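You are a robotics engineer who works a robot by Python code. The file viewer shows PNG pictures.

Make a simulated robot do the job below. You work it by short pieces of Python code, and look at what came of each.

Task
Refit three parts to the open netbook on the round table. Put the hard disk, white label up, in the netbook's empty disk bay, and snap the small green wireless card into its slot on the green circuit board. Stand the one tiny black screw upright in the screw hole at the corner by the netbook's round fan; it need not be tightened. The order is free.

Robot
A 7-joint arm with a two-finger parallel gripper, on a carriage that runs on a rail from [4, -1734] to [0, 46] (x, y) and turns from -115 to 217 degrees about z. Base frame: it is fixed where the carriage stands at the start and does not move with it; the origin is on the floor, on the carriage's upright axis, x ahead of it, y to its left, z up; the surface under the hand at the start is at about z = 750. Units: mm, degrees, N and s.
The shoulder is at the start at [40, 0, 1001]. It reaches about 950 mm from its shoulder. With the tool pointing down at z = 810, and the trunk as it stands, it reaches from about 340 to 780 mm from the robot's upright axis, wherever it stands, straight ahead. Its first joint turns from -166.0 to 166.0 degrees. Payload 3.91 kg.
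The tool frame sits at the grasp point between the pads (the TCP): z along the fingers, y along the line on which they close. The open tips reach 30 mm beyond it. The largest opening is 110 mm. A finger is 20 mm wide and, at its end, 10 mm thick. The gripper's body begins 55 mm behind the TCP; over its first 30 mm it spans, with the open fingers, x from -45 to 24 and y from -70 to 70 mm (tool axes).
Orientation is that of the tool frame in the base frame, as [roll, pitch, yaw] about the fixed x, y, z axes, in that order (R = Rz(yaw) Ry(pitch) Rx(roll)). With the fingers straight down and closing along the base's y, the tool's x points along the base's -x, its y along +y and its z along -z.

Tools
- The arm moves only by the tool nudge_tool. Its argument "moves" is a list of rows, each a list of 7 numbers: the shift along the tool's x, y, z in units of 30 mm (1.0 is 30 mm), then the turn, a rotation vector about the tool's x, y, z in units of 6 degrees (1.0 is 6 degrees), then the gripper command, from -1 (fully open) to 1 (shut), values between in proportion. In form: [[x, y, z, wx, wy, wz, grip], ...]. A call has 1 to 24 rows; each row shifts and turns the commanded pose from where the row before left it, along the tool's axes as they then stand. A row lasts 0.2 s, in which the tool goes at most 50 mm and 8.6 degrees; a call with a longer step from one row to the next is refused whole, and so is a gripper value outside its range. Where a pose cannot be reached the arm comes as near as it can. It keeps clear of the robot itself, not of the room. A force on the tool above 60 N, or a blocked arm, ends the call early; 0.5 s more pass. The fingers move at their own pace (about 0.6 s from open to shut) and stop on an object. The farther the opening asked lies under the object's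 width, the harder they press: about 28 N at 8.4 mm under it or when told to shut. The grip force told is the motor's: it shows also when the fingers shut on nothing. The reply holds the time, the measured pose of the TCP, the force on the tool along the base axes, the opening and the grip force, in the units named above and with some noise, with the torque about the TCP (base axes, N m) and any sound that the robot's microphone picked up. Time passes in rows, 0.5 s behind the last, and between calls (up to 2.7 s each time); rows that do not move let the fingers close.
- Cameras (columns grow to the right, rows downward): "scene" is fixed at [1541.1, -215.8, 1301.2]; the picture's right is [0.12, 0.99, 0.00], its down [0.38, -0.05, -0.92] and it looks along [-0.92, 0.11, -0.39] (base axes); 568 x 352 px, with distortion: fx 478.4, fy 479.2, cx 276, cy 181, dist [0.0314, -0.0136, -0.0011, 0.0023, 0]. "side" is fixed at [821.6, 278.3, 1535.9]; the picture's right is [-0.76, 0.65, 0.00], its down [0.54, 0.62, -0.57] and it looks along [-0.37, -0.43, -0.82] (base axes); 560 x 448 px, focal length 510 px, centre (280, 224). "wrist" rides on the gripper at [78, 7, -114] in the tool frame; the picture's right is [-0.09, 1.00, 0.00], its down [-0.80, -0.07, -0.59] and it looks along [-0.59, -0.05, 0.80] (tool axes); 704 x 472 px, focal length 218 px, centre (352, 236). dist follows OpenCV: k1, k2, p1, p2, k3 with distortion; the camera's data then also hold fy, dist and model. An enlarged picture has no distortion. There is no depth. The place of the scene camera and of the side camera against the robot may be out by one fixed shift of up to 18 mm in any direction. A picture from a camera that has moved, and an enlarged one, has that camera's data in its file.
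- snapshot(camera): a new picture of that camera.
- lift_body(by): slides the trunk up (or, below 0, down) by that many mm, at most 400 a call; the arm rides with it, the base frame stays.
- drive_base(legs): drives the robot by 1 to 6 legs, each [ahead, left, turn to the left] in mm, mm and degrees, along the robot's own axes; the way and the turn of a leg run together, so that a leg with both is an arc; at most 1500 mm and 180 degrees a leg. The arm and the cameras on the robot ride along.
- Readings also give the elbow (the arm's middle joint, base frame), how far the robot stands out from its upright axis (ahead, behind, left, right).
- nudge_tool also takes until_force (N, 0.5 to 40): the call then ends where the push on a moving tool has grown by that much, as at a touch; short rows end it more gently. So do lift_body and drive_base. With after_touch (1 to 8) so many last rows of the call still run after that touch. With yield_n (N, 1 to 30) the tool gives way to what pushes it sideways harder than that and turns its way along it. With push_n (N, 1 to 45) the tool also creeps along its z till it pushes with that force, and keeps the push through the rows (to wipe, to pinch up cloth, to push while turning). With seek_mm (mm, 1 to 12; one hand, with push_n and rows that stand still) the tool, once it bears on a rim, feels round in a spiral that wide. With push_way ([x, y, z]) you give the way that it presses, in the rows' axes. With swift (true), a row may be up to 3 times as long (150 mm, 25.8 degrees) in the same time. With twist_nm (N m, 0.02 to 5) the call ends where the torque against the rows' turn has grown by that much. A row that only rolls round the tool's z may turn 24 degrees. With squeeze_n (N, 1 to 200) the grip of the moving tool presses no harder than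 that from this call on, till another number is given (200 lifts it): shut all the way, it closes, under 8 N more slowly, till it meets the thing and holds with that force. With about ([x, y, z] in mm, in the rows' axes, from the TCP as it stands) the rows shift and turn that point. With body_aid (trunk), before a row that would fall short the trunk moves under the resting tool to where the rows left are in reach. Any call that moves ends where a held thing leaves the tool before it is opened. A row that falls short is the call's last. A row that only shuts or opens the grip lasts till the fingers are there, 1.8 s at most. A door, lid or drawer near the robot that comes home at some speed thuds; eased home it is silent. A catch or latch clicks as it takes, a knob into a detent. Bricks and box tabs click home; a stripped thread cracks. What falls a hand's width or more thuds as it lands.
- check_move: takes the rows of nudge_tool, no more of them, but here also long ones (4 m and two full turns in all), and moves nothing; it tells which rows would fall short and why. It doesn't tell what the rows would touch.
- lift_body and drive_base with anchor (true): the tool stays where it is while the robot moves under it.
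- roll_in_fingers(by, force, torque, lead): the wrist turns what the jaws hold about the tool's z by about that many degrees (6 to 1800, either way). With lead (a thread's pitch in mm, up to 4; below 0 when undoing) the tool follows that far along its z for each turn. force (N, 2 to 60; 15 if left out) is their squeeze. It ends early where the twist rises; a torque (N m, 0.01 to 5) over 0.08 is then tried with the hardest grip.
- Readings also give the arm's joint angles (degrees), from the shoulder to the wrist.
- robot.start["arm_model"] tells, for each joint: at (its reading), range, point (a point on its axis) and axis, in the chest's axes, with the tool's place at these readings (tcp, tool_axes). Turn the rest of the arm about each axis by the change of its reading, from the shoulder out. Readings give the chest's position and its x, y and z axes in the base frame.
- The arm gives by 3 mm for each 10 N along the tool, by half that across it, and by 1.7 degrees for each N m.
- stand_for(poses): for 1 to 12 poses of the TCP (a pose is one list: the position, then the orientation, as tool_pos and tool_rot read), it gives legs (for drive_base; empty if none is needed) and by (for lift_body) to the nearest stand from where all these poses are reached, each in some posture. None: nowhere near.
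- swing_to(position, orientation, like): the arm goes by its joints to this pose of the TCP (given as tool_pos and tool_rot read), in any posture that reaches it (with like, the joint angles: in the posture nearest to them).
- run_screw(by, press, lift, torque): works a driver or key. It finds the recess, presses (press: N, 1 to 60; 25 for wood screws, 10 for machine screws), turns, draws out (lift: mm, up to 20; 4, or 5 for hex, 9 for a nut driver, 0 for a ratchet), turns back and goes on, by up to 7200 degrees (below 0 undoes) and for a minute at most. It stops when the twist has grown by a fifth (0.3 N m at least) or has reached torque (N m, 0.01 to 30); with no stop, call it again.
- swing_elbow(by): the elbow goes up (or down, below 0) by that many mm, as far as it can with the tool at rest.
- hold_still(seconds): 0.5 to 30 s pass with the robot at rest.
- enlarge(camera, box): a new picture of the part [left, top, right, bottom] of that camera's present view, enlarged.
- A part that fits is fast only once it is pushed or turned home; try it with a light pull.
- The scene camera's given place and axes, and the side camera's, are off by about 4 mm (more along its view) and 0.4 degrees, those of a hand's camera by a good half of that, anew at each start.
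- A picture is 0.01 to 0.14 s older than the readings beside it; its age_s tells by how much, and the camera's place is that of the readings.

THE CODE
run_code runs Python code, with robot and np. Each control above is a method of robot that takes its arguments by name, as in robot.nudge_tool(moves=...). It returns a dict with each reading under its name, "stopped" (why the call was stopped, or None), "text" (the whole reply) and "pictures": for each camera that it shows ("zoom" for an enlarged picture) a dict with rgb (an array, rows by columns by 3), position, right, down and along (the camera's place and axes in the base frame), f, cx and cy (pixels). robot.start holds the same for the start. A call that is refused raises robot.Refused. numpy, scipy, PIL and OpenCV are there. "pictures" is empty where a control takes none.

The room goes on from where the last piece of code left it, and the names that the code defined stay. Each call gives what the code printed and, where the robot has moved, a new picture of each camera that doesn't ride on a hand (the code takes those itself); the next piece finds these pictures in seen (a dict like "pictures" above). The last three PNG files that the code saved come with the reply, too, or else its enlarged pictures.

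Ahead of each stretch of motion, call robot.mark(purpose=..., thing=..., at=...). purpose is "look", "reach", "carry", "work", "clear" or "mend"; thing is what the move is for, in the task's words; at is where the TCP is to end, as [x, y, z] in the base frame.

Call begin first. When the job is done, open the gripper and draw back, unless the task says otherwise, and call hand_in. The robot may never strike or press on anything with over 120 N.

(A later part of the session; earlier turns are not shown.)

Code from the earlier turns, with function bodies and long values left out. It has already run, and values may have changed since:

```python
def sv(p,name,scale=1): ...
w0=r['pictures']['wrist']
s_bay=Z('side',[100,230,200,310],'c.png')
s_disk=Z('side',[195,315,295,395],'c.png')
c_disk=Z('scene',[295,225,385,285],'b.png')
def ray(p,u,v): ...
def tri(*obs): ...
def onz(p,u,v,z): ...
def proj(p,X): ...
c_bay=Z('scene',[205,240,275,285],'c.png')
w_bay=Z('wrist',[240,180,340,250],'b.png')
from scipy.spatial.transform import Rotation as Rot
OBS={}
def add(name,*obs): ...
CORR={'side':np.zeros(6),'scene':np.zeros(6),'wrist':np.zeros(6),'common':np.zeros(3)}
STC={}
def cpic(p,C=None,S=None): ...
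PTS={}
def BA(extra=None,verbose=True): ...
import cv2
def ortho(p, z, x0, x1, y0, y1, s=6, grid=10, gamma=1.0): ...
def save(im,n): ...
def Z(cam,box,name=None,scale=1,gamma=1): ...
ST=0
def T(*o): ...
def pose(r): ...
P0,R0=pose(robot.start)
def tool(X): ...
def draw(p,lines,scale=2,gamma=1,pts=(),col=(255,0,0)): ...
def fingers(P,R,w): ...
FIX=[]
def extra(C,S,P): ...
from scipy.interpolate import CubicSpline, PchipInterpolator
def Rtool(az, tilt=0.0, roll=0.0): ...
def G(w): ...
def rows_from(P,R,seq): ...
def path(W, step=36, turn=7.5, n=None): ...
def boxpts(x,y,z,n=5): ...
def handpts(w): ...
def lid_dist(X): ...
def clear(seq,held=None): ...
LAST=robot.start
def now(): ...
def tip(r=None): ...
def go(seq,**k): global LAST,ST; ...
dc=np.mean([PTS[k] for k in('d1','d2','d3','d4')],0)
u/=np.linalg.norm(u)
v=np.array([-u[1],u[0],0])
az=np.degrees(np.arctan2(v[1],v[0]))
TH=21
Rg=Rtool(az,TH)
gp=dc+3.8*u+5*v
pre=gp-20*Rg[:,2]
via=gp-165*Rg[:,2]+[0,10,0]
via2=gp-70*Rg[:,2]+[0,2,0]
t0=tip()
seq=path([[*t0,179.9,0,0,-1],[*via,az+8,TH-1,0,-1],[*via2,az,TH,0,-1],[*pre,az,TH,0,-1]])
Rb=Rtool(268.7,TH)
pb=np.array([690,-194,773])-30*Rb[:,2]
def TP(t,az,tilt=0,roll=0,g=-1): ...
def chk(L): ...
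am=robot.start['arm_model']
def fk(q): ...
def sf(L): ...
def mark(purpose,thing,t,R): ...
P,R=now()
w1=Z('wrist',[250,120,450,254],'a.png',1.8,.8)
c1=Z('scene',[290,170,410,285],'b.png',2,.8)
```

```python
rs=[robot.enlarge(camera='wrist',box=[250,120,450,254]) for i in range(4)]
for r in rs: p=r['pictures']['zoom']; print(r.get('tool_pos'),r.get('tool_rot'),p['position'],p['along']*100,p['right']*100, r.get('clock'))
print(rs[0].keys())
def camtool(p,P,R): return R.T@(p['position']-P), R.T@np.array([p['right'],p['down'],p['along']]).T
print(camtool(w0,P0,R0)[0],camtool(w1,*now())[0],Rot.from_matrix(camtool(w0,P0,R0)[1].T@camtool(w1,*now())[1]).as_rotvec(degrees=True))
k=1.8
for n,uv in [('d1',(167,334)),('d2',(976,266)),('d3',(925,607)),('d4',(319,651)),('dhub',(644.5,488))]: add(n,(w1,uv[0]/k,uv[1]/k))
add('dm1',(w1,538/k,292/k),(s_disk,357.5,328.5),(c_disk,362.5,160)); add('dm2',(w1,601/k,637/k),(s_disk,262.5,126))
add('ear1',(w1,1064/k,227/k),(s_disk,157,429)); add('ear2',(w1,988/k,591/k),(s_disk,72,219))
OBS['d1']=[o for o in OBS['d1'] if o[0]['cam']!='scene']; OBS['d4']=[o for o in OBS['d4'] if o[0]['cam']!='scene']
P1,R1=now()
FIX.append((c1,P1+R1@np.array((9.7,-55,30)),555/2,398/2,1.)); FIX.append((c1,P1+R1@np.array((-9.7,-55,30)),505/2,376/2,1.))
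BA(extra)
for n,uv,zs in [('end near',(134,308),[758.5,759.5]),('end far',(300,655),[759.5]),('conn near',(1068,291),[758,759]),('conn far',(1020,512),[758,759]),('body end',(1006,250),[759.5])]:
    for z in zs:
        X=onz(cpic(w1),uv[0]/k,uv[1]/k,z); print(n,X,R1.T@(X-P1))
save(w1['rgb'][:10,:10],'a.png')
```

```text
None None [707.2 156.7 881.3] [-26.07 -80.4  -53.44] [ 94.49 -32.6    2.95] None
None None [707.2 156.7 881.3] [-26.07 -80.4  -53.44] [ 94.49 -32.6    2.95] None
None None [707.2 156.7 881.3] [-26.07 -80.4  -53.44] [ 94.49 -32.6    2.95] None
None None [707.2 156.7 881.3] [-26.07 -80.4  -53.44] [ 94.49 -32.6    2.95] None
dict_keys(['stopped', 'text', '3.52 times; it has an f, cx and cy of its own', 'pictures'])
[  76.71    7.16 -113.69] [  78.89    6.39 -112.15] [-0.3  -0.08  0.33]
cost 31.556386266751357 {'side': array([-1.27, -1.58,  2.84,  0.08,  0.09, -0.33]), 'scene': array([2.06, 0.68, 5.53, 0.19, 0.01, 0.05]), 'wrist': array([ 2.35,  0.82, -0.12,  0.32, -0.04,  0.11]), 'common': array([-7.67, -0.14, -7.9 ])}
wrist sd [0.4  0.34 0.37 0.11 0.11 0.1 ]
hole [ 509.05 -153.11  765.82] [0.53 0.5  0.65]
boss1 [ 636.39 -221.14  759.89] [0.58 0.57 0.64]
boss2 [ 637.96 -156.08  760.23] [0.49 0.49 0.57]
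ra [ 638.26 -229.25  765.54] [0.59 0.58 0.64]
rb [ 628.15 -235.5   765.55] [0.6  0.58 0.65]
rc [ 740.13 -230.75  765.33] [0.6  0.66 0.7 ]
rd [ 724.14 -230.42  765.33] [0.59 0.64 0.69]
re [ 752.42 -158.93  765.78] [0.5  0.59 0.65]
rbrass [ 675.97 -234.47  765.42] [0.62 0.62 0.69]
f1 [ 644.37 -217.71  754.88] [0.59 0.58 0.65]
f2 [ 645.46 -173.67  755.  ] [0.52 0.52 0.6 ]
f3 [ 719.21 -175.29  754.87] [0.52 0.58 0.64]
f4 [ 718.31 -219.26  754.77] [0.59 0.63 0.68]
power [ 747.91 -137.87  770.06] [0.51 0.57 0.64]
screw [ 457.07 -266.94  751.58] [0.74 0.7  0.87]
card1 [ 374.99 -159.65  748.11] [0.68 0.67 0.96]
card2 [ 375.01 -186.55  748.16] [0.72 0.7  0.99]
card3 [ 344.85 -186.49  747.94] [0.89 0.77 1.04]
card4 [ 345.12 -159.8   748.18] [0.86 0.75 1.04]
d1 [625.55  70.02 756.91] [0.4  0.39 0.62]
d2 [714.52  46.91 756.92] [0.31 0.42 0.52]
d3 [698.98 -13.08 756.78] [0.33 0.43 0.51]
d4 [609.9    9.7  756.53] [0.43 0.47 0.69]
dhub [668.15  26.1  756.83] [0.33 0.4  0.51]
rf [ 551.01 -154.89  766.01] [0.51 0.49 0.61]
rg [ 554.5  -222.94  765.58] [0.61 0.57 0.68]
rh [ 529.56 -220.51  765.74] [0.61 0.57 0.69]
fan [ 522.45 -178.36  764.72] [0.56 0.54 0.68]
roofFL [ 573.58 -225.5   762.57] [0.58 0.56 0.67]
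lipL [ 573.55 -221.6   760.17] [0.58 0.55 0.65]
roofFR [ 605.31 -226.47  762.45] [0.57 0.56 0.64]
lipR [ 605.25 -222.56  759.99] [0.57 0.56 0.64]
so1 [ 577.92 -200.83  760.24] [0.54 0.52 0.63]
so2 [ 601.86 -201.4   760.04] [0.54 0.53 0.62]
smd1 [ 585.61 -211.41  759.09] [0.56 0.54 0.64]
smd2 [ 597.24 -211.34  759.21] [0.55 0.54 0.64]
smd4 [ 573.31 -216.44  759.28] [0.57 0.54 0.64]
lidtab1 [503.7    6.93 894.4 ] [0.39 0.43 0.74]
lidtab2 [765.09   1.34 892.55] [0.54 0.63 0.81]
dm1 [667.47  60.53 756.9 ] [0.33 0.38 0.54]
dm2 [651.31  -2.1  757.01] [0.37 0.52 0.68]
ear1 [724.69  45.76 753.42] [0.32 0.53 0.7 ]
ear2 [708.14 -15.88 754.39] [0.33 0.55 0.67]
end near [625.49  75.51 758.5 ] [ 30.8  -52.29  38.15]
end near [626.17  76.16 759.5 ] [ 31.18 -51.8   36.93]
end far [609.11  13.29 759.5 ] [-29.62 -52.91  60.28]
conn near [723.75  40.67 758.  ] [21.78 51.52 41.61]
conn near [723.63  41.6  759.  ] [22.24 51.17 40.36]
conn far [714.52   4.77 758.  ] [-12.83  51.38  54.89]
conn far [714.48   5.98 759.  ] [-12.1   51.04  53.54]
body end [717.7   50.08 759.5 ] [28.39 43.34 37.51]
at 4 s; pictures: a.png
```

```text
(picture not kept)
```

```python
for i in range(3):
    r=robot.snapshot(camera='wrist'); p=r['pictures']['wrist']; print(list(r.keys()),p['position'],p['along']*100)
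H=[]
for i in range(3):
    r=robot.hold_still(seconds=0.5); p=robot.snapshot(camera='wrist')['pictures']['wrist']; H.append((r,p))
    print(r['clock'],r['tool_pos'],r['tool_rot'],r['joint angles'],r['wrist_force'],p['position'],p['along']*100,camtool(p,*pose(r))[0], r['chest position'])
    f=fk(r['joint angles']); print('   fk',f[0]+[0,0,1000],Rot.from_matrix(f[1]).as_euler('xyz',degrees=True))
```

```text
['stopped', 'text', 'taken', 'pictures'] [707.2 156.7 881.3] [-26.07 -80.4  -53.44]
['stopped', 'text', 'taken', 'pictures'] [707.2 156.7 881.3] [-26.07 -80.4  -53.44]
['stopped', 'text', 'taken', 'pictures'] [707.2 156.7 881.3] [-26.07 -80.4  -53.44]
4.9 [672.7, 48.3, 805.2] [-179.7, 21.0, 75.9] [-19.7, 59.5, -17.7, 66.0, -4.5, 64.6, 115.8] [-0.1, -0.9, 0.4] [707.2 157.  881.6] [-26.03 -80.41 -53.44] [  78.89    6.39 -112.15] [1.0, -0.5, 1001.1]
   fk [672.45  48.13 805.09] [-179.87   21.13   75.79]
5.4 [672.7, 48.3, 805.3] [-179.7, 21.0, 75.9] [-19.7, 59.5, -17.6, 66.0, -4.5, 64.6, 115.8] [-0.1, 0.4, -0.1] [707.2 157.  881.7] [-26.03 -80.41 -53.45] [  78.89    6.39 -112.15] [1.0, -0.5, 1001.1]
   fk [672.3   48.97 804.84] [-179.82   21.06   75.86]
5.9 [672.7, 48.3, 805.3] [-179.7, 21.0, 75.9] [-19.7, 59.5, -17.6, 66.0, -4.5, 64.6, 115.8] [0.3, 0.1, 0.2] [707.2 157.  881.7] [-26.03 -80.41 -53.45] [  78.89    6.39 -112.15] [1.0, -0.5, 1001.1]
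   fk [672.3   48.97 804.84] [-179.82   21.06   75.86]
at 6 s; pictures: scene, side
```

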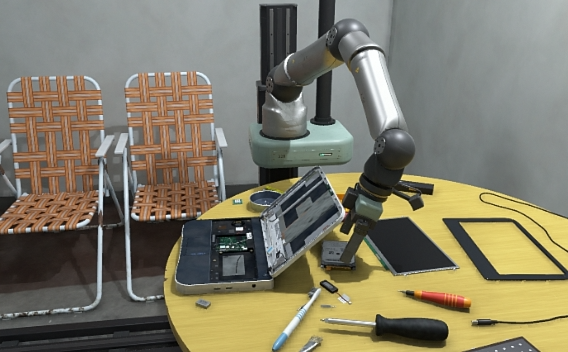

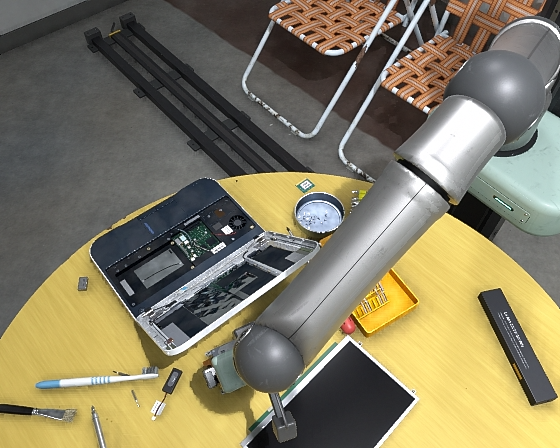

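```python
MT,MR=camtool(w0,P0,R0)
def tpose(p):
    Rc=np.array([p['right'],p['down'],p['along']]).T; R=Rot.from_matrix(Rc@MR.T).as_matrix(); return p['position']-R@MT,R
def now(): return tpose(robot.snapshot(camera='wrist')['pictures']['wrist'])
def tip(r=None):
    P,R=pose(r) if r else now(); return P+30*R[:,2]
LAST=H[-1][0]
P,R=now(); print(tip()-pre, Rot.from_matrix(R@Rg.T).as_rotvec(degrees=True))
P1,R1=tpose(w1)
FIX[-2:]=[(c1,P1+R1@np.array((9.7,-55,30)),555/2,398/2,1.),(c1,P1+R1@np.array((-9.7,-55,30)),505/2,376/2,1.)]
BA(extra,False); print(CORR,STC,np.round(extra(CORR,STC,PTS),1))
for n in('d1','d2','d3','d4','dhub','dm1','ear1','ear2','boss1','boss2','hole','card1','f1','f3'):print(n,PTS[n])
zt=PTS['dhub'][2]
for n,uv,zs in [('end near',(134,308),[zt-1]),('end near',(180,412),[zt-.2]),('end far',(294,644),[zt-.2]),('conn near',(1068,291),[zt-1,zt]),('conn far',(1020,512),[zt-1,zt]),('body end',(1006,250),[zt-.3])]:
    for z in zs:
        X=onz(cpic(w1),uv[0]/k,uv[1]/k,z); print(n,X,R1.T@(X-P1))
save(draw(w1,fingers(P1,R1,110)+fingers(P1+22*R1[:,2],R1,110),1.8,.7),'a.png')
```

```text
[-0.77  0.59 -0.14] [-0.28  0.14  0.19]
{'side': array([-1.21, -1.46,  3.01,  0.05,  0.1 , -0.31]), 'scene': array([1.96, 0.56, 5.18, 0.15, 0.03, 0.06]), 'wrist': array([ 2.32,  0.75, -0.2 ,  0.31, -0.03,  0.14]), 'common': array([-7.62, -0.16, -7.41])} {0: array([-0.09,  0.07,  0.01,  0.01,  0.02, -0.01]), 1: array([ 0.06,  0.05,  0.1 , -0.  ,  0.  ,  0.02])} [ 1.   0.2  0.2 -0.5 -1.1  0.4 -0.7  0.   0.4 -0.9  0.7 -1.  -0.3 -0.8  1.  -0.6  1.4  0.4]
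d1 [625.74  70.22 756.77]
d2 [714.71  47.06 756.75]
d3 [699.16 -12.95 756.6 ]
d4 [610.06   9.87 756.35]
dhub [668.33  26.25 756.64]
dm1 [667.65  60.7  756.72]
ear1 [724.88  45.89 753.25]
ear2 [708.32 -15.75 754.25]
boss1 [ 636.46 -221.09  759.62]
boss2 [ 638.06 -156.    759.97]
hole [ 509.08 -153.    765.49]
card1 [ 374.92 -159.52  747.66]
f1 [ 644.45 -217.67  754.61]
f3 [ 719.34 -175.24  754.65]
end near [623.84  73.95 755.64] [ 28.35 -52.73  40.14]
end near [619.78  59.24 756.44] [ 13.85 -52.99  44.93]
end far [607.57  12.91 756.44] [-30.78 -53.24  62.35]
conn near [724.19  38.77 755.64] [19.93 53.23 43.29]
conn near [724.07  39.69 756.64] [20.37 52.88 42.04]
conn far [714.79   2.21 755.64] [-15.23  53.26  57.  ]
conn far [714.75   3.43 756.64] [-14.51  52.92  55.65]
body end [718.08  47.64 756.34] [26.26 45.1  40.07]
at 6 s; pictures: a.png
```

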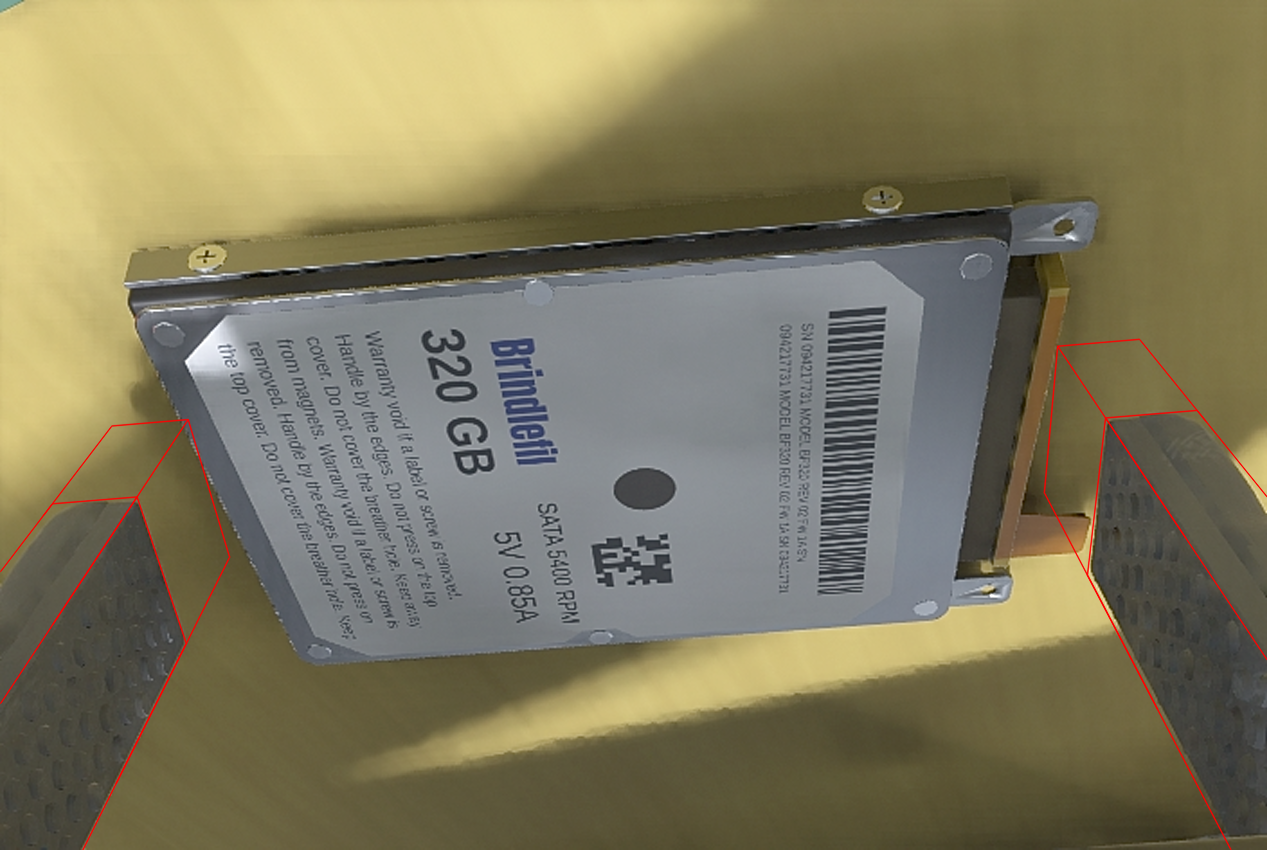

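```python
def line(d,g,n=None,rot=(0,0,0),still=0,w=None):
    P,R=now(); t=P+30*R[:,2]; d=np.array(d,float)
    n=n or max(1,int(np.ceil(np.linalg.norm(d)/5))); out=[]
    for f in (np.cumsum(w)/np.sum(w) if w is not None else np.arange(1,n+1)/n):
        R2=Rot.from_rotvec(np.array(rot,float)*f,degrees=True).as_matrix()@R
        out.append((t+d*f-30*R2[:,2],R2,g))
    return out+[out[-1]]*still
P,R=now()
go(line(23*R[:,2]+0.1*R[:,1],-1),until_force=4)
w2=Z('wrist',[250,130,450,264],'a.png',1.8,.7)
c2=Z('scene',[312,232,367,277],'b.png',2,.7)
w2r=Z('wrist',[395,160,465,230],'c.png',1.6,.6)
```

```text
clock: 7.2
tool_pos: [670.4, 41.1, 782.2]
tool_rot: [-179.7, 21.0, 75.9]
wrist_force: [0.3, -0.6, -0.5]
wrist_torque: [-0.03, 0.0, -0.01]
grip_width: 109.9
grasp_force: 0.1
joint angles: [-19.2, 61.1, -17.7, 66.8, -4.3, 62.2, 115.8]
elbow: [372.4, 103.5, 1154.5]
joints allow a turn about the tool's z of: [80.0, -310.0]
trunk travel left (down, up): [-446.0, 144.0]
robot x, y, heading: [-0.0, -1.1, -0.1]
stands out: [747.0, 209.0, 256.0, 1944.0]
chest position: [1.0, -0.5, 1001.1]
chest axes: [[1.0, 0.0, -0.0001], [0.0, 1.0, 0.0], [0.0001, 0.0, 1.0]]
tip [667.74  31.49 754.29]
at 7 s; pictures: scene, side, a.png, b.png, c.png
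```

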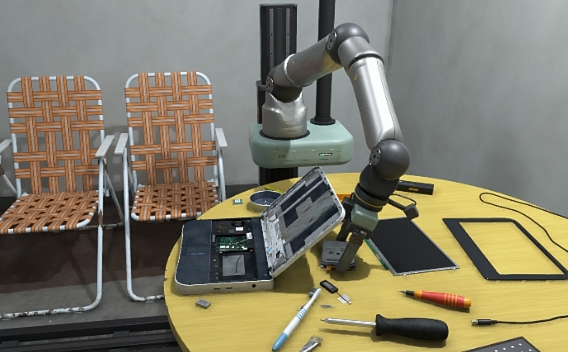

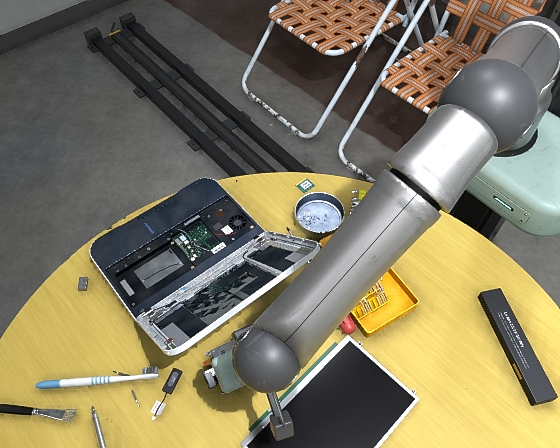

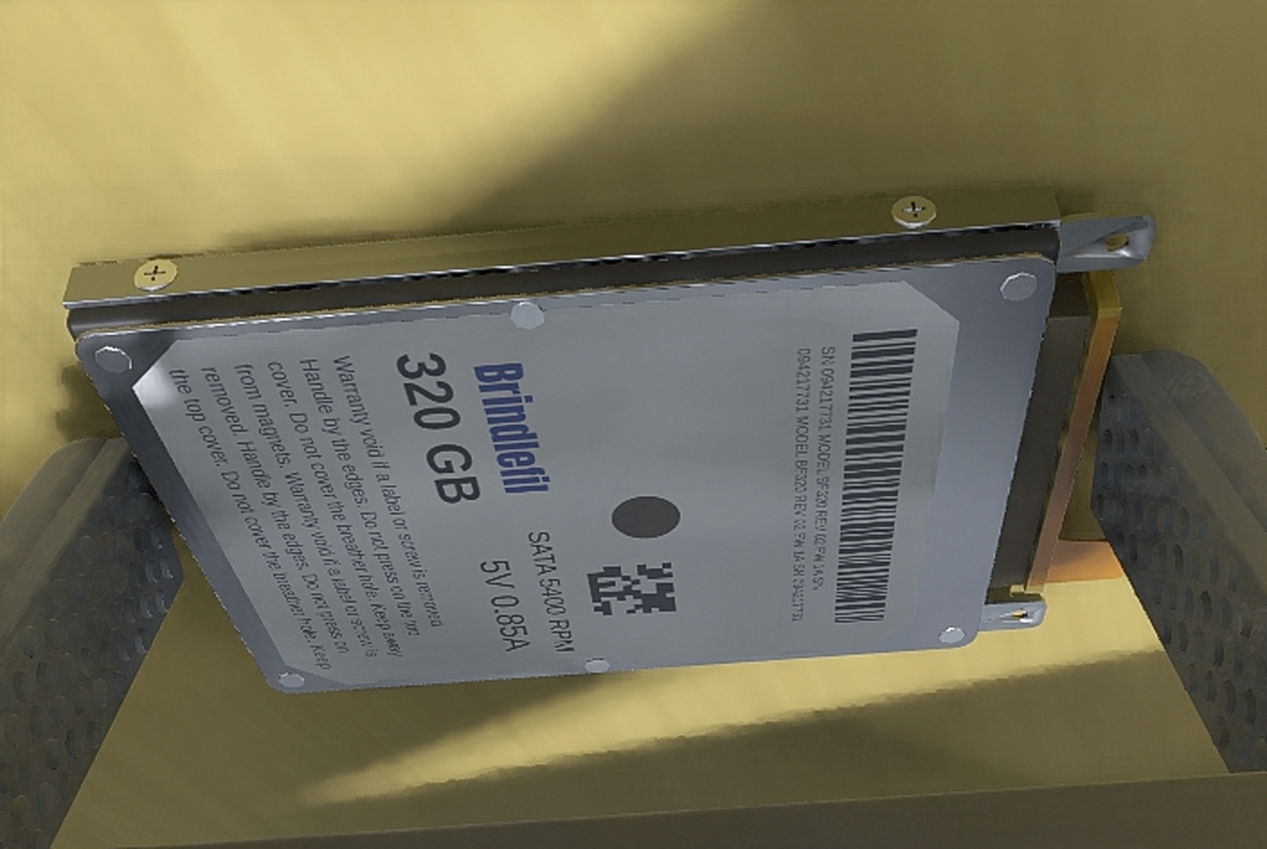

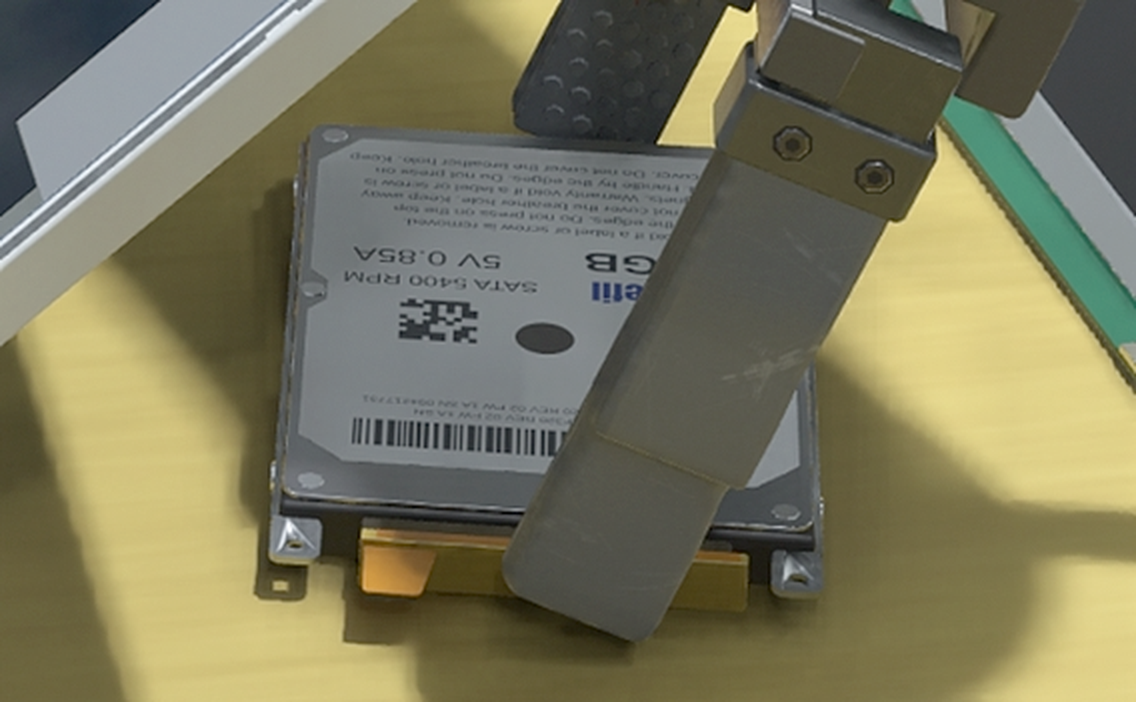

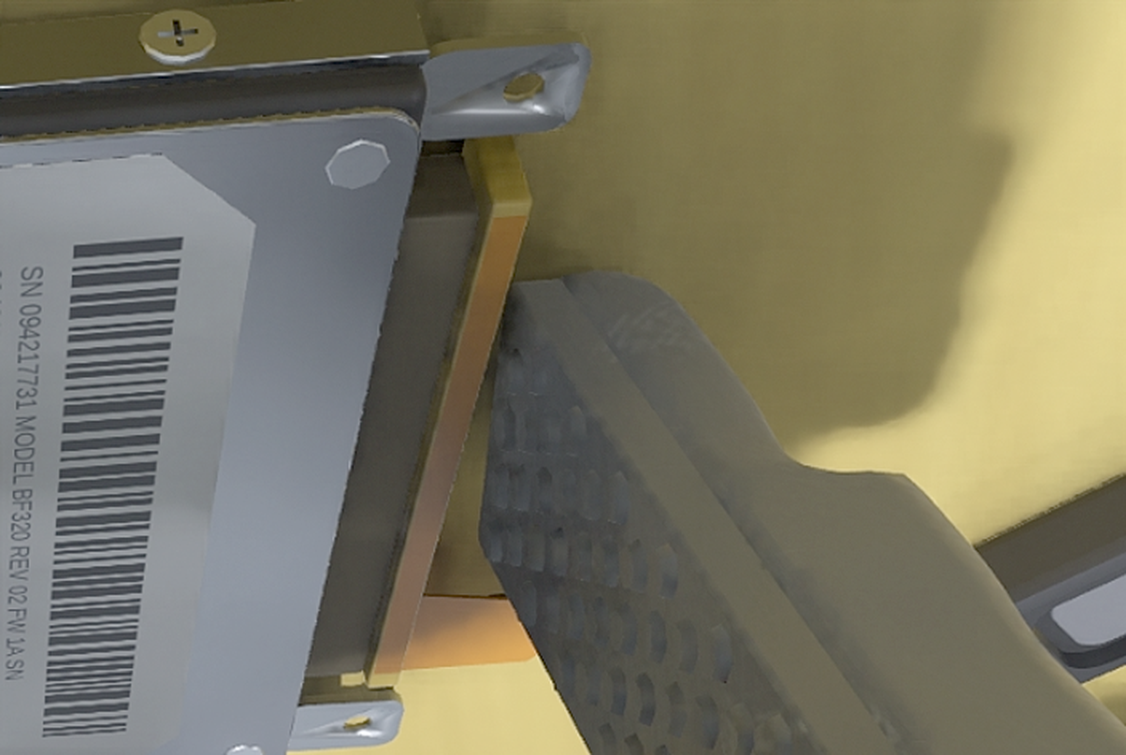

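```python
for n,uv in [('d1',(113,359)),('d2',(1018,286)),('d3',(952,635)),('d4',(291,681)),('dhub',(646,517)),('dm1',(527,315)),('dm2',(597,666))]: add(n,(w2,uv[0]/k,uv[1]/k))
BA(extra,False); print(CORR,PTS['dhub'],PTS['boss1'],PTS['boss2'])
go(line([0,0,0],1,n=2))
w3=Z('wrist',[250,130,450,264],'a.png',1.8,.7)
c3=Z('scene',[312,232,367,277],'b.png',2,.7)
```

```text
{'side': array([-1.19, -1.14,  3.11,  0.07,  0.09, -0.27]), 'scene': array([1.72, 0.33, 5.3 , 0.14, 0.04, 0.11]), 'wrist': array([ 2.38,  0.68, -0.35,  0.28, -0.05,  0.15]), 'common': array([-7.59, -0.24, -7.27])} [668.46  25.97 756.63] [ 636.43 -221.33  759.8 ] [ 638.07 -156.24  760.1 ]
clock: 8.0
tool_pos: [670.5, 41.1, 782.4]
tool_rot: [-179.7, 21.0, 75.9]
wrist_force: [-0.4, -0.7, -0.4]
mean force: [0.07, -0.1, 0.06]
wrist_torque: [-0.01, 0.0, -0.01]
grip_width: 106.6
grasp_force: 27.7
joint angles: [-19.2, 61.1, -17.7, 66.8, -4.3, 62.2, 115.8]
elbow: [372.4, 103.5, 1154.5]
joints allow a turn about the tool's z of: [80.0, -310.0]
trunk travel left (down, up): [-446.0, 144.0]
robot x, y, heading: [-0.0, -1.1, -0.1]
stands out: [745.0, 209.0, 256.0, 1944.0]
chest position: [0.9, -0.5, 1001.1]
chest axes: [[1.0, 0.0, 0.0], [0.0, 1.0, 0.0], [0.0, 0.0, 1.0]]
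tip [667.85  31.6  754.58]
at 8 s; pictures: scene, side, a.png, b.png
```

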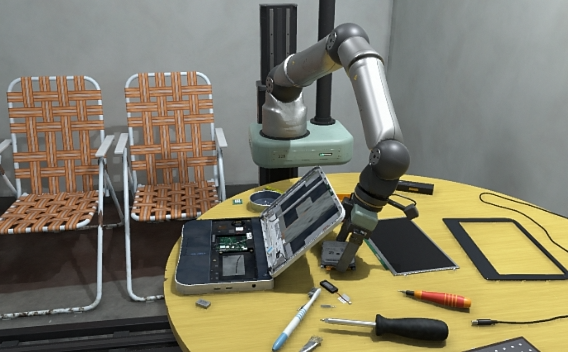

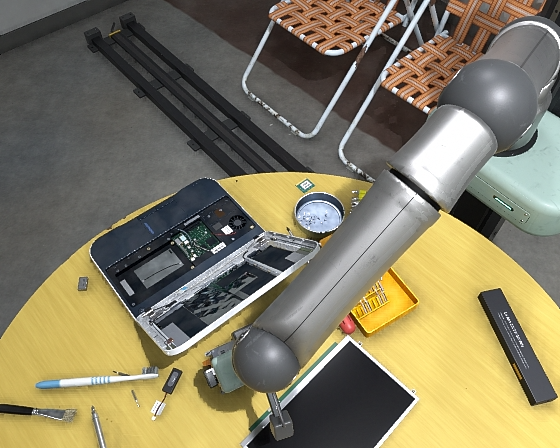

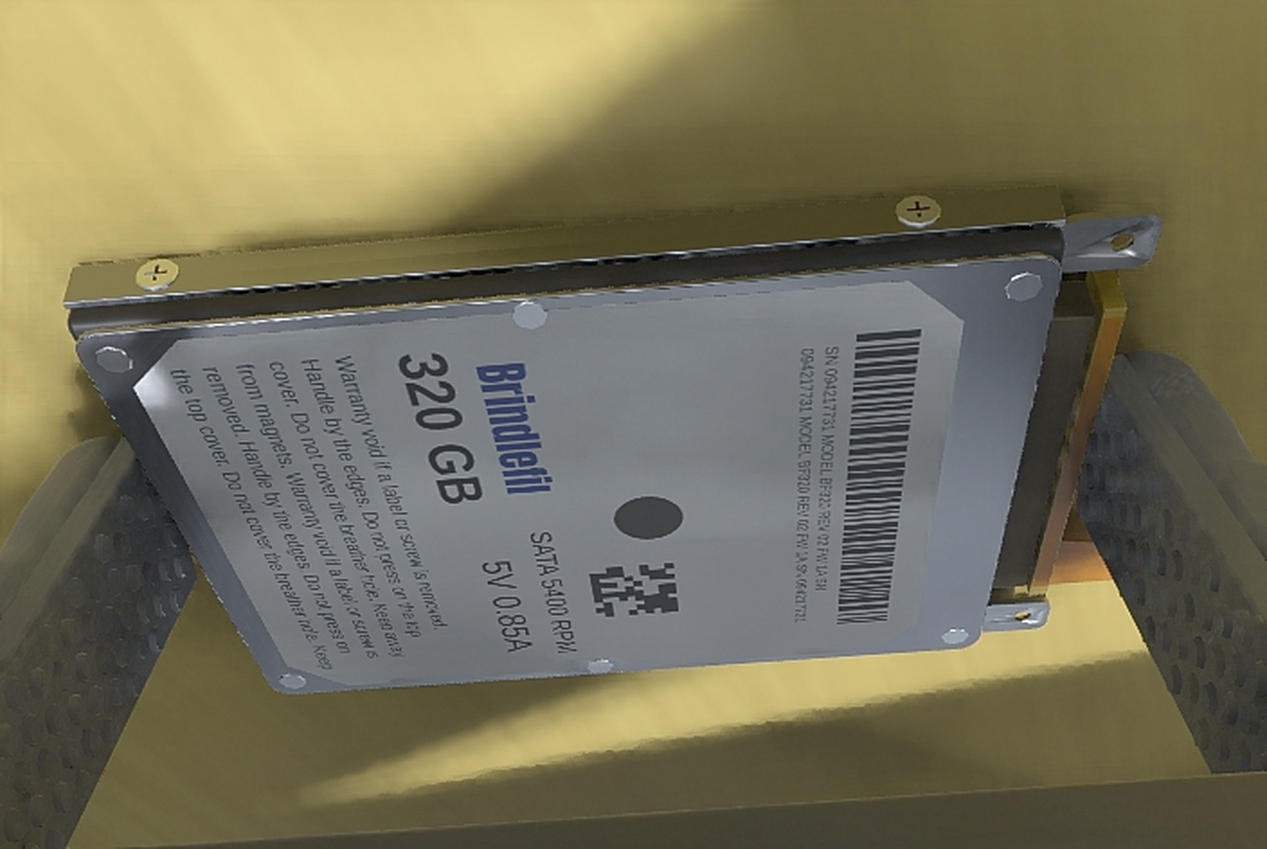

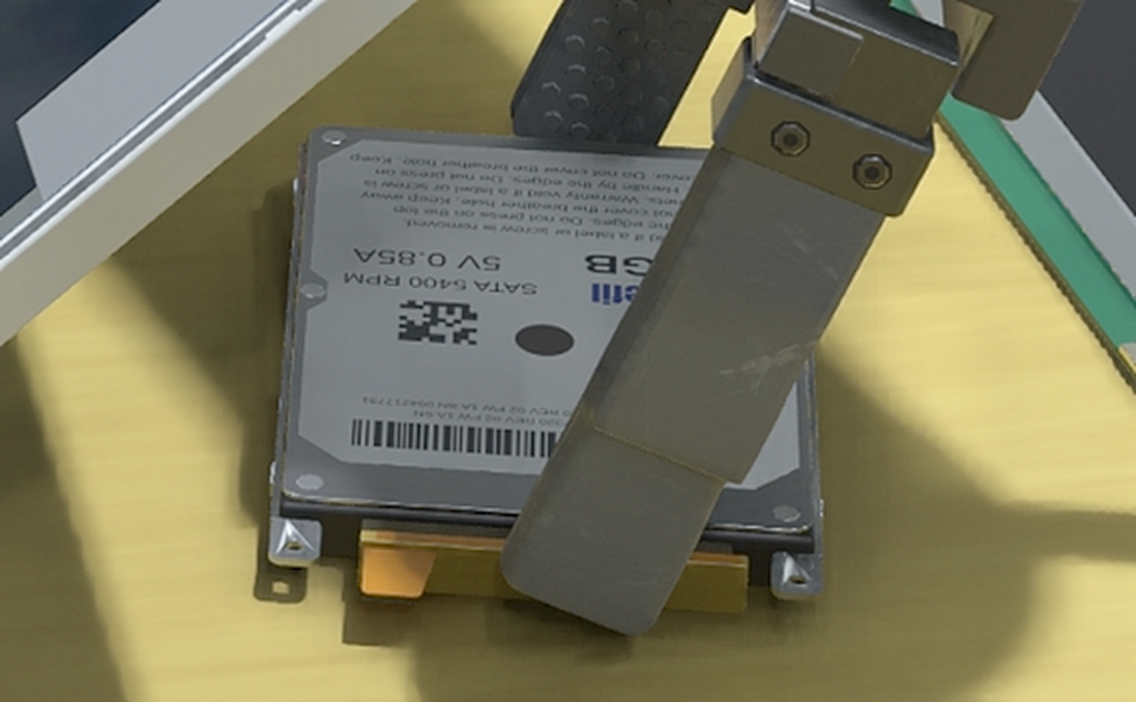

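```python
Pg,Rg1=now(); t0=tip()
DT={n:Rg1.T@(PTS[n]-Pg) for n in('d1','d2','d3','d4','dhub','dm1','dm2','ear1','ear2')}
dc=np.mean([PTS[k_] for k_ in('d1','d2','d3','d4')],0)
held=((boxpts((-51,68),(-37,37),(-11,0))@np.array([u,v,[0,0,1]])+dc)-Pg)@Rg1
hov=np.array([690,-195,790.])
seq=path([[*t0,75.6,21,0,1],[670,45,785,75.6,21,0,1],[668,100,880,85,21,0,1],[660,75,958,130,21,0,1],[660,-30,965,185,21,0,1],[680,-165,880,250,21,0,1],[690,-195,815,268.9,21,0,1],[*hov,268.9,21,0,1]],step=30,turn=7.5)
print(len(seq),clear(seq,held))
rows=np.array(rows_from(Pg,Rg1,seq)); print((np.linalg.norm(rows[:,:3],axis=1)*30).round(),(np.linalg.norm(rows[:,3:6],axis=1)*6).round(1))
txt=robot.check_move(moves=rows_from(Pg,Rg1,seq[1::2]+[seq[-1]]))['text']; print(txt)
if clear(seq,held).min()>=11 and 'every row' in txt:
    mark('carry','hard disk',[690,-195,770],Rb)
    go(seq)
    w4=Z('wrist',[250,130,450,264]); w4b=Z('wrist',[235,100,465,254],'a.png',2,.6)
    c4=Z('scene',[195,225,275,290],'b.png',2,.6)
    s4=Z('side',[100,215,220,311],'c.png',2,.6)
```

```text
33 [15. 17. 37. 44. 39. 41. 36. 36. 38. 41. 45. 47. 49. 51. 52. 53. 54. 55. 55. 54. 51. 45. 40. 41. 45. 48. 51. 54. 55. 54. 45. 30. 25.]
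[13. 25. 29. 29. 29. 28. 21. 16. 13. 11.  9.  8. 10. 13. 15. 17. 18. 18. 17. 16. 17. 18. 19. 20. 21. 21. 21. 21. 21. 23. 29. 22. 10.] [0.3 0.  1.  2.1 3.2 5.6 7.3 7.3 7.3 7.3 7.3 7.3 7.3 7.3 7.3 7.3 7.3 7.3 7.3 7.3 7.3 7.3 7.3 7.3 7.3 7.3 7.3 7.3 7.3 7.3 5.9 0.3 0. ]
every row is in reach
clock: 15.4
tool_pos: [689.9, -208.2, 818.0]
tool_rot: [-179.8, 21.1, -91.4]
wrist_force: [-0.1, 0.0, -1.0]
wrist_torque: [-0.04, 0.0, 0.0]
grip_width: 106.6
grasp_force: 28.1
joint angles: [36.5, 69.3, 34.1, 48.7, -12.2, 73.8, -105.3]
elbow: [349.7, -200.5, 1105.4]
joints allow a turn about the tool's z of: [300.0, -80.0]
trunk travel left (down, up): [-446.0, 144.0]
robot x, y, heading: [-0.0, -1.1, -0.1]
stands out: [758.0, 209.0, 256.0, 1944.0]
chest position: [1.0, -0.5, 1001.3]
chest axes: [[1.0, 0.0, -0.0001], [0.0, 1.0, 0.0], [0.0001, 0.0, 1.0]]
tip [ 690.75 -196.87  789.  ]
at 15 s; pictures: scene, side, a.png, b.png, c.png
```

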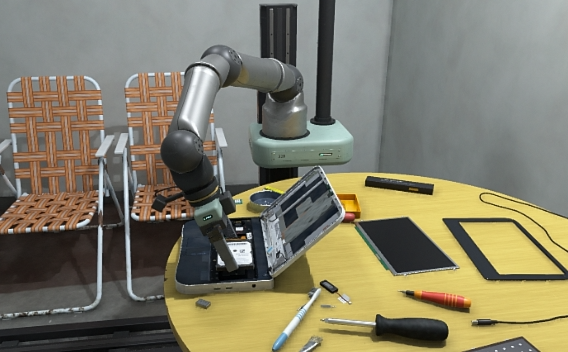

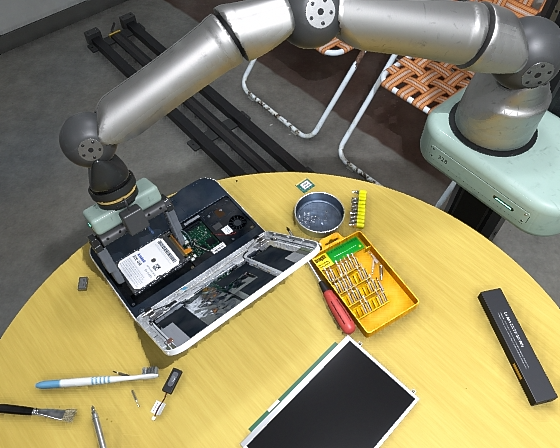

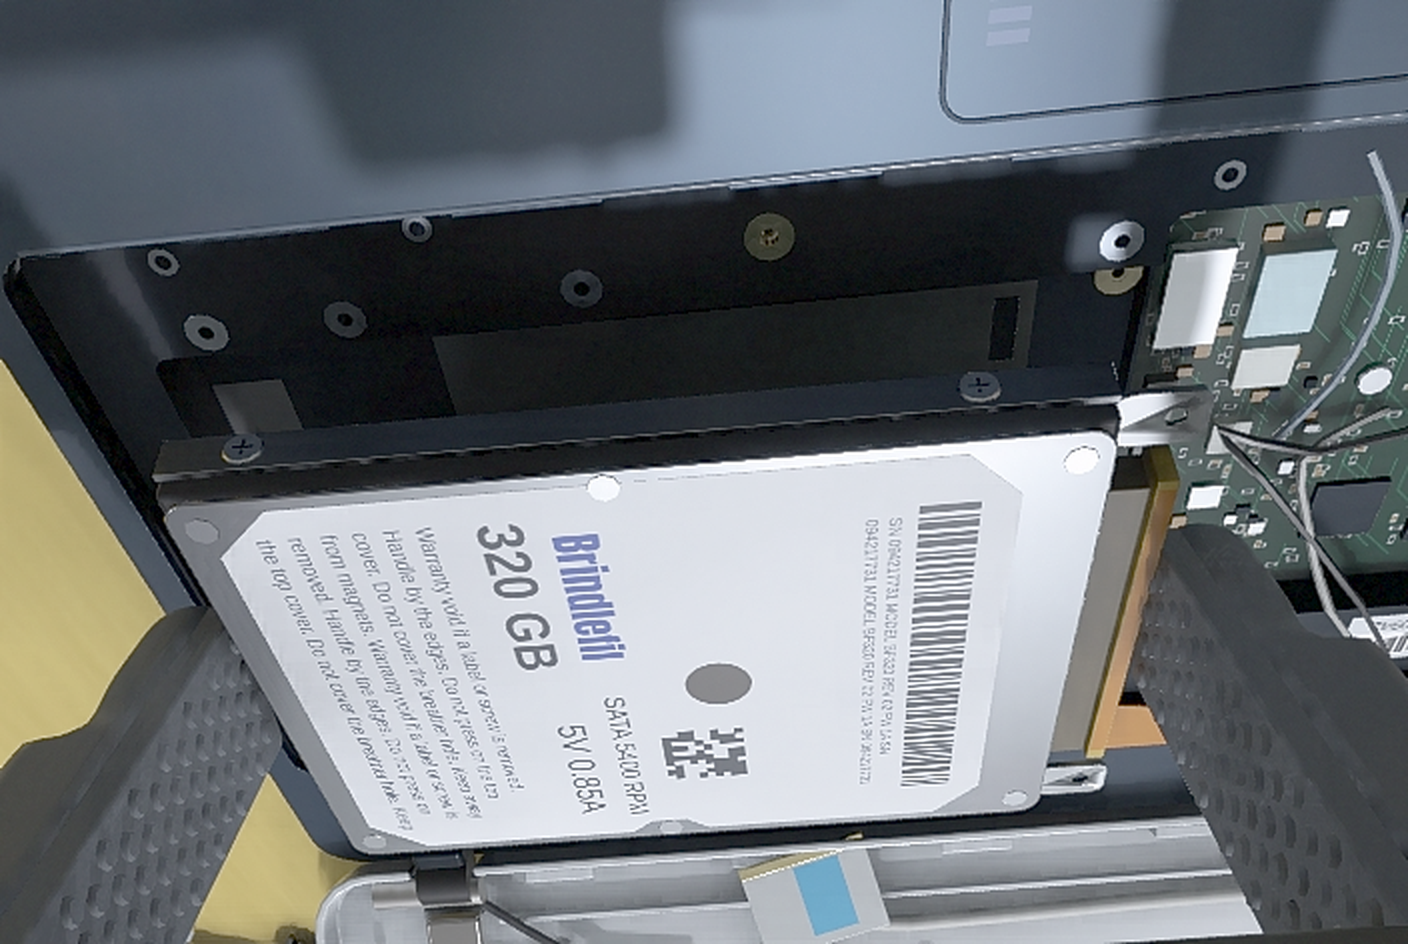

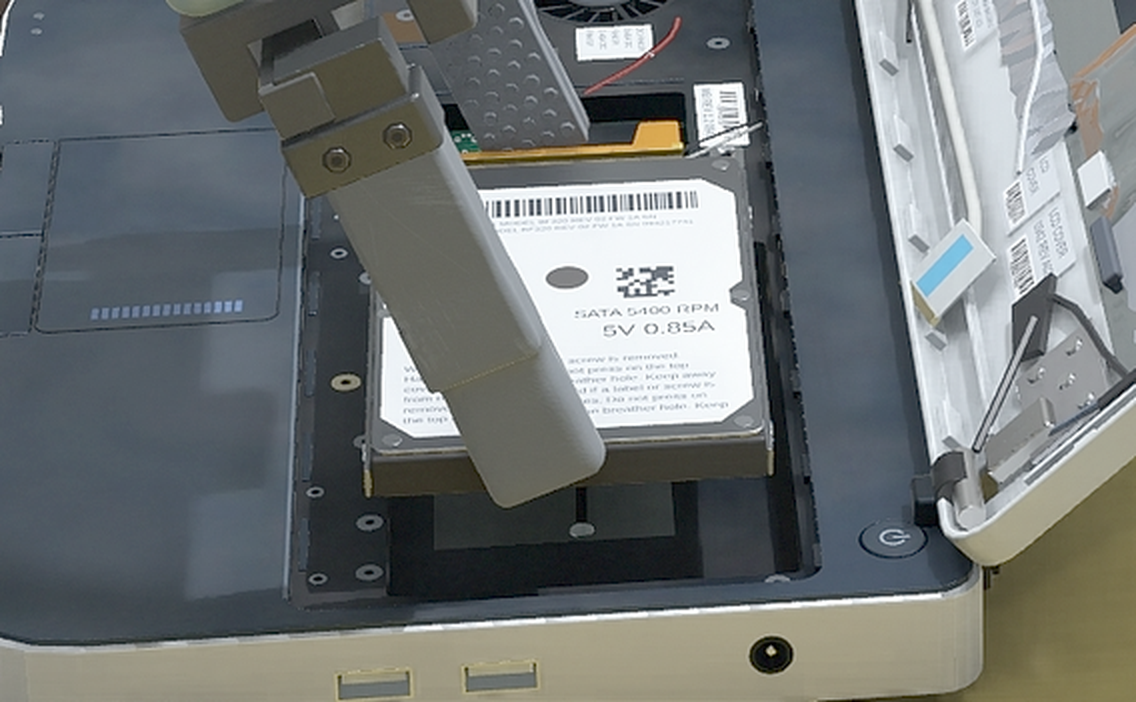

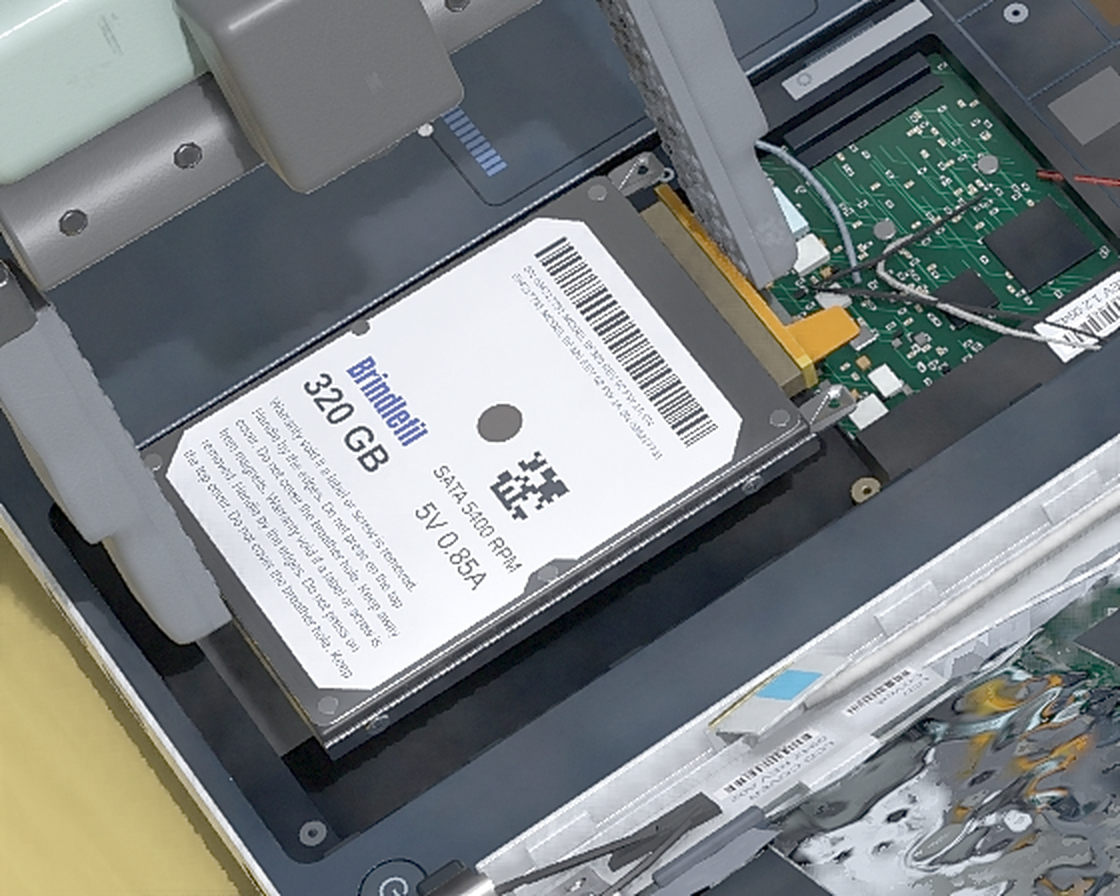

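```python
def add2(p,sc,**kw):
    for n,uv in kw.items(): add(n,(p,uv[0]/sc,uv[1]/sc))
add2(w4b,2,ra=(1122,241),rb=(1230,175),rbrass=(769.5,236),rc=(206,332),rd=(346,319),boss1=(1119,274),so2=(1374,381),ri=(581,288),rj=(417,228),rk=(163,262),
     hd1=(201,531),hd2=(1081,460),hd3=(1014,798),hd4=(374,842),hhub=(719,683),hm1=(603,488),hm2=(672,827),he1=(1177,417),he2=(1082,778))
add2(c4,2,rbrass=(346,382),rc=(368.5,572),rd=(370,522),rj=(315,492),rk=(318,579),rb=(338,253),hd1=(392,440),hd4=(744,421),hd3=(722,164),hhub=(567,278),hm2=(739,297))
add2(s4,2,boss2=(865,490),re=(313,833),rg=(1015.5,13),hd1=(153,462),hd2=(597,191),hd3=(779,418),hd4=(328,705),hhub=(497,423),hm1=(360,327),hm2=(548,572),he1=(645,163),he2=(834,394))
add2(s_bay,1,ri=(221,150),rj=(160.5,159),rk=(82,211))
BA(extra)
```

```text
big he1 side None [-1.58  1.83]
cost 53.33584688000653 {'side': array([-1.48, -1.66,  4.17,  0.1 ,  0.  , -0.39]), 'scene': array([ 2.71,  0.39,  5.11,  0.12, -0.11,  0.06]), 'wrist': array([ 2.13,  0.54, -0.8 ,  0.21,  0.09,  0.02]), 'common': array([-7.36,  1.84, -6.79])}
wrist sd [0.34 0.28 0.38 0.08 0.08 0.08]
hole [ 509.82 -153.12  765.85] [0.32 0.36 0.47]
boss1 [ 637.36 -220.82  760.26] [0.33 0.29 0.36]
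boss2 [ 638.85 -155.82  760.5 ] [0.27 0.27 0.35]
ra [ 639.25 -228.96  765.89] [0.33 0.29 0.36]
rb [ 629.16 -235.25  765.89] [0.34 0.29 0.36]
rc [ 741.18 -230.31  765.75] [0.34 0.32 0.36]
rd [ 725.14 -229.97  765.72] [0.34 0.31 0.35]
re [ 753.4  -158.37  766.19] [0.29 0.31 0.36]
rbrass [ 677.03 -234.14  765.73] [0.33 0.3  0.36]
f1 [ 645.39 -217.44  755.18] [0.35 0.31 0.39]
f2 [ 646.41 -173.38  755.27] [0.3  0.28 0.37]
f3 [ 720.21 -174.84  755.25] [0.31 0.3  0.37]
f4 [ 719.38 -218.82  755.18] [0.36 0.33 0.39]
power [ 748.87 -137.34  770.48] [0.33 0.31 0.37]
screw [ 458.09 -267.08  751.69] [0.46 0.5  0.6 ]
card1 [ 375.71 -159.94  747.99] [0.44 0.56 0.71]
card2 [ 375.79 -186.85  748.08] [0.46 0.58 0.72]
card3 [ 345.65 -186.85  747.85] [0.68 0.65 0.78]
card4 [ 345.87 -160.15  748.06] [0.67 0.64 0.79]
d1 [626.19  70.29 757.23] [0.34 0.3  0.43]
d2 [714.96  47.36 757.02] [0.26 0.31 0.37]
d3 [699.62 -12.66 756.92] [0.24 0.3  0.34]
d4 [610.64  10.09 757.02] [0.33 0.38 0.47]
dhub [668.77  26.46 757.01] [0.26 0.31 0.36]
rf [ 551.82 -154.8   766.1 ] [0.31 0.33 0.43]
rg [ 555.47 -222.87  765.75] [0.36 0.36 0.45]
rh [ 530.49 -220.48  765.87] [0.37 0.38 0.48]
fan [ 523.29 -178.35  764.79] [0.35 0.39 0.51]
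roofFL [ 574.57 -225.42  762.69] [0.33 0.34 0.46]
lipL [ 574.53 -221.52  760.29] [0.32 0.33 0.44]
roofFR [ 606.32 -226.31  762.64] [0.32 0.32 0.42]
lipR [ 606.26 -222.39  760.18] [0.32 0.31 0.42]
so1 [ 578.86 -200.73  760.35] [0.3  0.31 0.42]
so2 [ 602.82 -201.2   760.28] [0.29 0.28 0.35]
smd1 [ 586.58 -211.29  759.23] [0.31 0.31 0.42]
smd2 [ 598.22 -211.19  759.37] [0.31 0.31 0.42]
smd4 [ 574.28 -216.35  759.4 ] [0.32 0.32 0.43]
lidtab1 [503.89   7.04 894.13] [0.36 0.4  0.75]
lidtab2 [765.72   2.03 892.9 ] [0.51 0.53 0.72]
dm1 [668.03  60.89 757.11] [0.28 0.31 0.41]
dm2 [651.96  -1.73 757.25] [0.27 0.4  0.46]
ear1 [725.22  46.17 753.43] [0.29 0.46 0.65]
ear2 [708.84 -15.42 754.65] [0.26 0.44 0.56]
ri [ 698.18 -230.5   765.66] [0.33 0.33 0.41]
rj [ 714.01 -239.76  765.7 ] [0.34 0.32 0.38]
rk [ 742.01 -239.24  765.62] [0.36 0.34 0.38]
hd1 [ 739.29 -224.95  791.75] [0.34 0.34 0.36]
hd2 [ 647.35 -222.66  792.02] [0.32 0.34 0.39]
hd3 [ 649.09 -160.44  791.78] [0.29 0.3  0.35]
hd4 [ 740.92 -162.93  791.76] [0.31 0.33 0.36]
hhub [ 687.88 -192.04  791.81] [0.31 0.32 0.35]
hm1 [ 696.23 -225.43  792.  ] [0.32 0.35 0.39]
hm2 [ 697.85 -160.54  791.68] [0.29 0.31 0.37]
he1 [ 637.14 -224.08  788.8 ] [0.36 0.44 0.51]
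he2 [ 638.67 -159.87  788.98] [0.34 0.41 0.42]
at 15 s; pictures: none, as the robot has not moved
```

```python
ub=np.array([np.cos(np.radians(-1.2)),np.sin(np.radians(-1.2)),0]); vb=np.array([-ub[1],ub[0],0]); B0=(PTS['boss1']+PTS['boss2'])/2
def nb(X): return np.array([(X-B0)@ub,(X-B0)@vb,X[2]])
def onpl(p,u_,v_,n,X0):
    o,d=ray(cpic(p),u_,v_); return o+d*((X0-o)@n)/(d@n)
E=(PTS['hd1']+PTS['hd4'])/2+3.2*ub
for uv in[(364,494),(774,474),(364,460),(774,440)]: print('disk side',nb(onpl(c4,uv[0]/2,uv[1]/2,ub,E)))
for n in('hd1','hd2','hd3','hd4','boss1','boss2'):print(n,nb(PTS[n]))
def orthoN(p,z,a0,a1,b0,b1,s=10,gamma=.45,grid=2):
    q=cpic(p); A,B=np.meshgrid(a0+(np.arange(int((a1-a0)*s[0]))+.5)/s[0],b0+(np.arange(int((b1-b0)*s[1]))+.5)/s[1],indexing='ij')
    D=B0*[1,1,0]+A[...,None]*ub+B[...,None]*vb+[0,0,z]-q['position']
    w=D@q['along']; U=q['cx']+q['f']*(D@q['right'])/w-.5; V=q['cy']+q['f']*(D@q['down'])/w-.5
    im=cv2.remap(p['rgb'],U.astype(np.float32),V.astype(np.float32),cv2.INTER_CUBIC); im=(255*(im/255.)**gamma).astype(np.uint8)
    for b in np.arange(np.ceil(b0/grid)*grid,b1,grid):
        im[::8,int((b-b0)*s[1])]=(255,0,0); cv2.putText(im,'%g'%abs(b),(int((b-b0)*s[1])-6,10),0,.35,(255,255,0),1)
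    ga=grid if s[0]>=12 else 10
    for a in np.arange(np.ceil(a0/ga)*ga,a1,ga):
        im[int((a-a0)*s[0]),::8]=(255,0,0); cv2.putText(im,'%g'%a,(0,int((a-a0)*s[0])),0,.35,(255,255,0),1)
    return im
save(np.hstack([orthoN(p,765.8,-10,125,b,b+14,(6,16)) for b in(-43,29) for p in(c_bay,s_bay,w_bay)]),'a.png')
```

```text
disk side [105.3  -39.72 783.1 ]
disk side [105.3   32.65 782.39]
disk side [105.3  -39.38 790.1 ]
disk side [105.3   32.79 789.44]
hd1 [101.93 -34.5  791.75]
hd2 [  9.96 -34.14 792.02]
hd3 [ 10.4   28.11 791.78]
hd4 [102.26  27.54 791.76]
boss1 [ -0.07 -32.51 760.26]
boss2 [  0.07  32.51 760.5 ]
at 15 s; pictures: a.png
```

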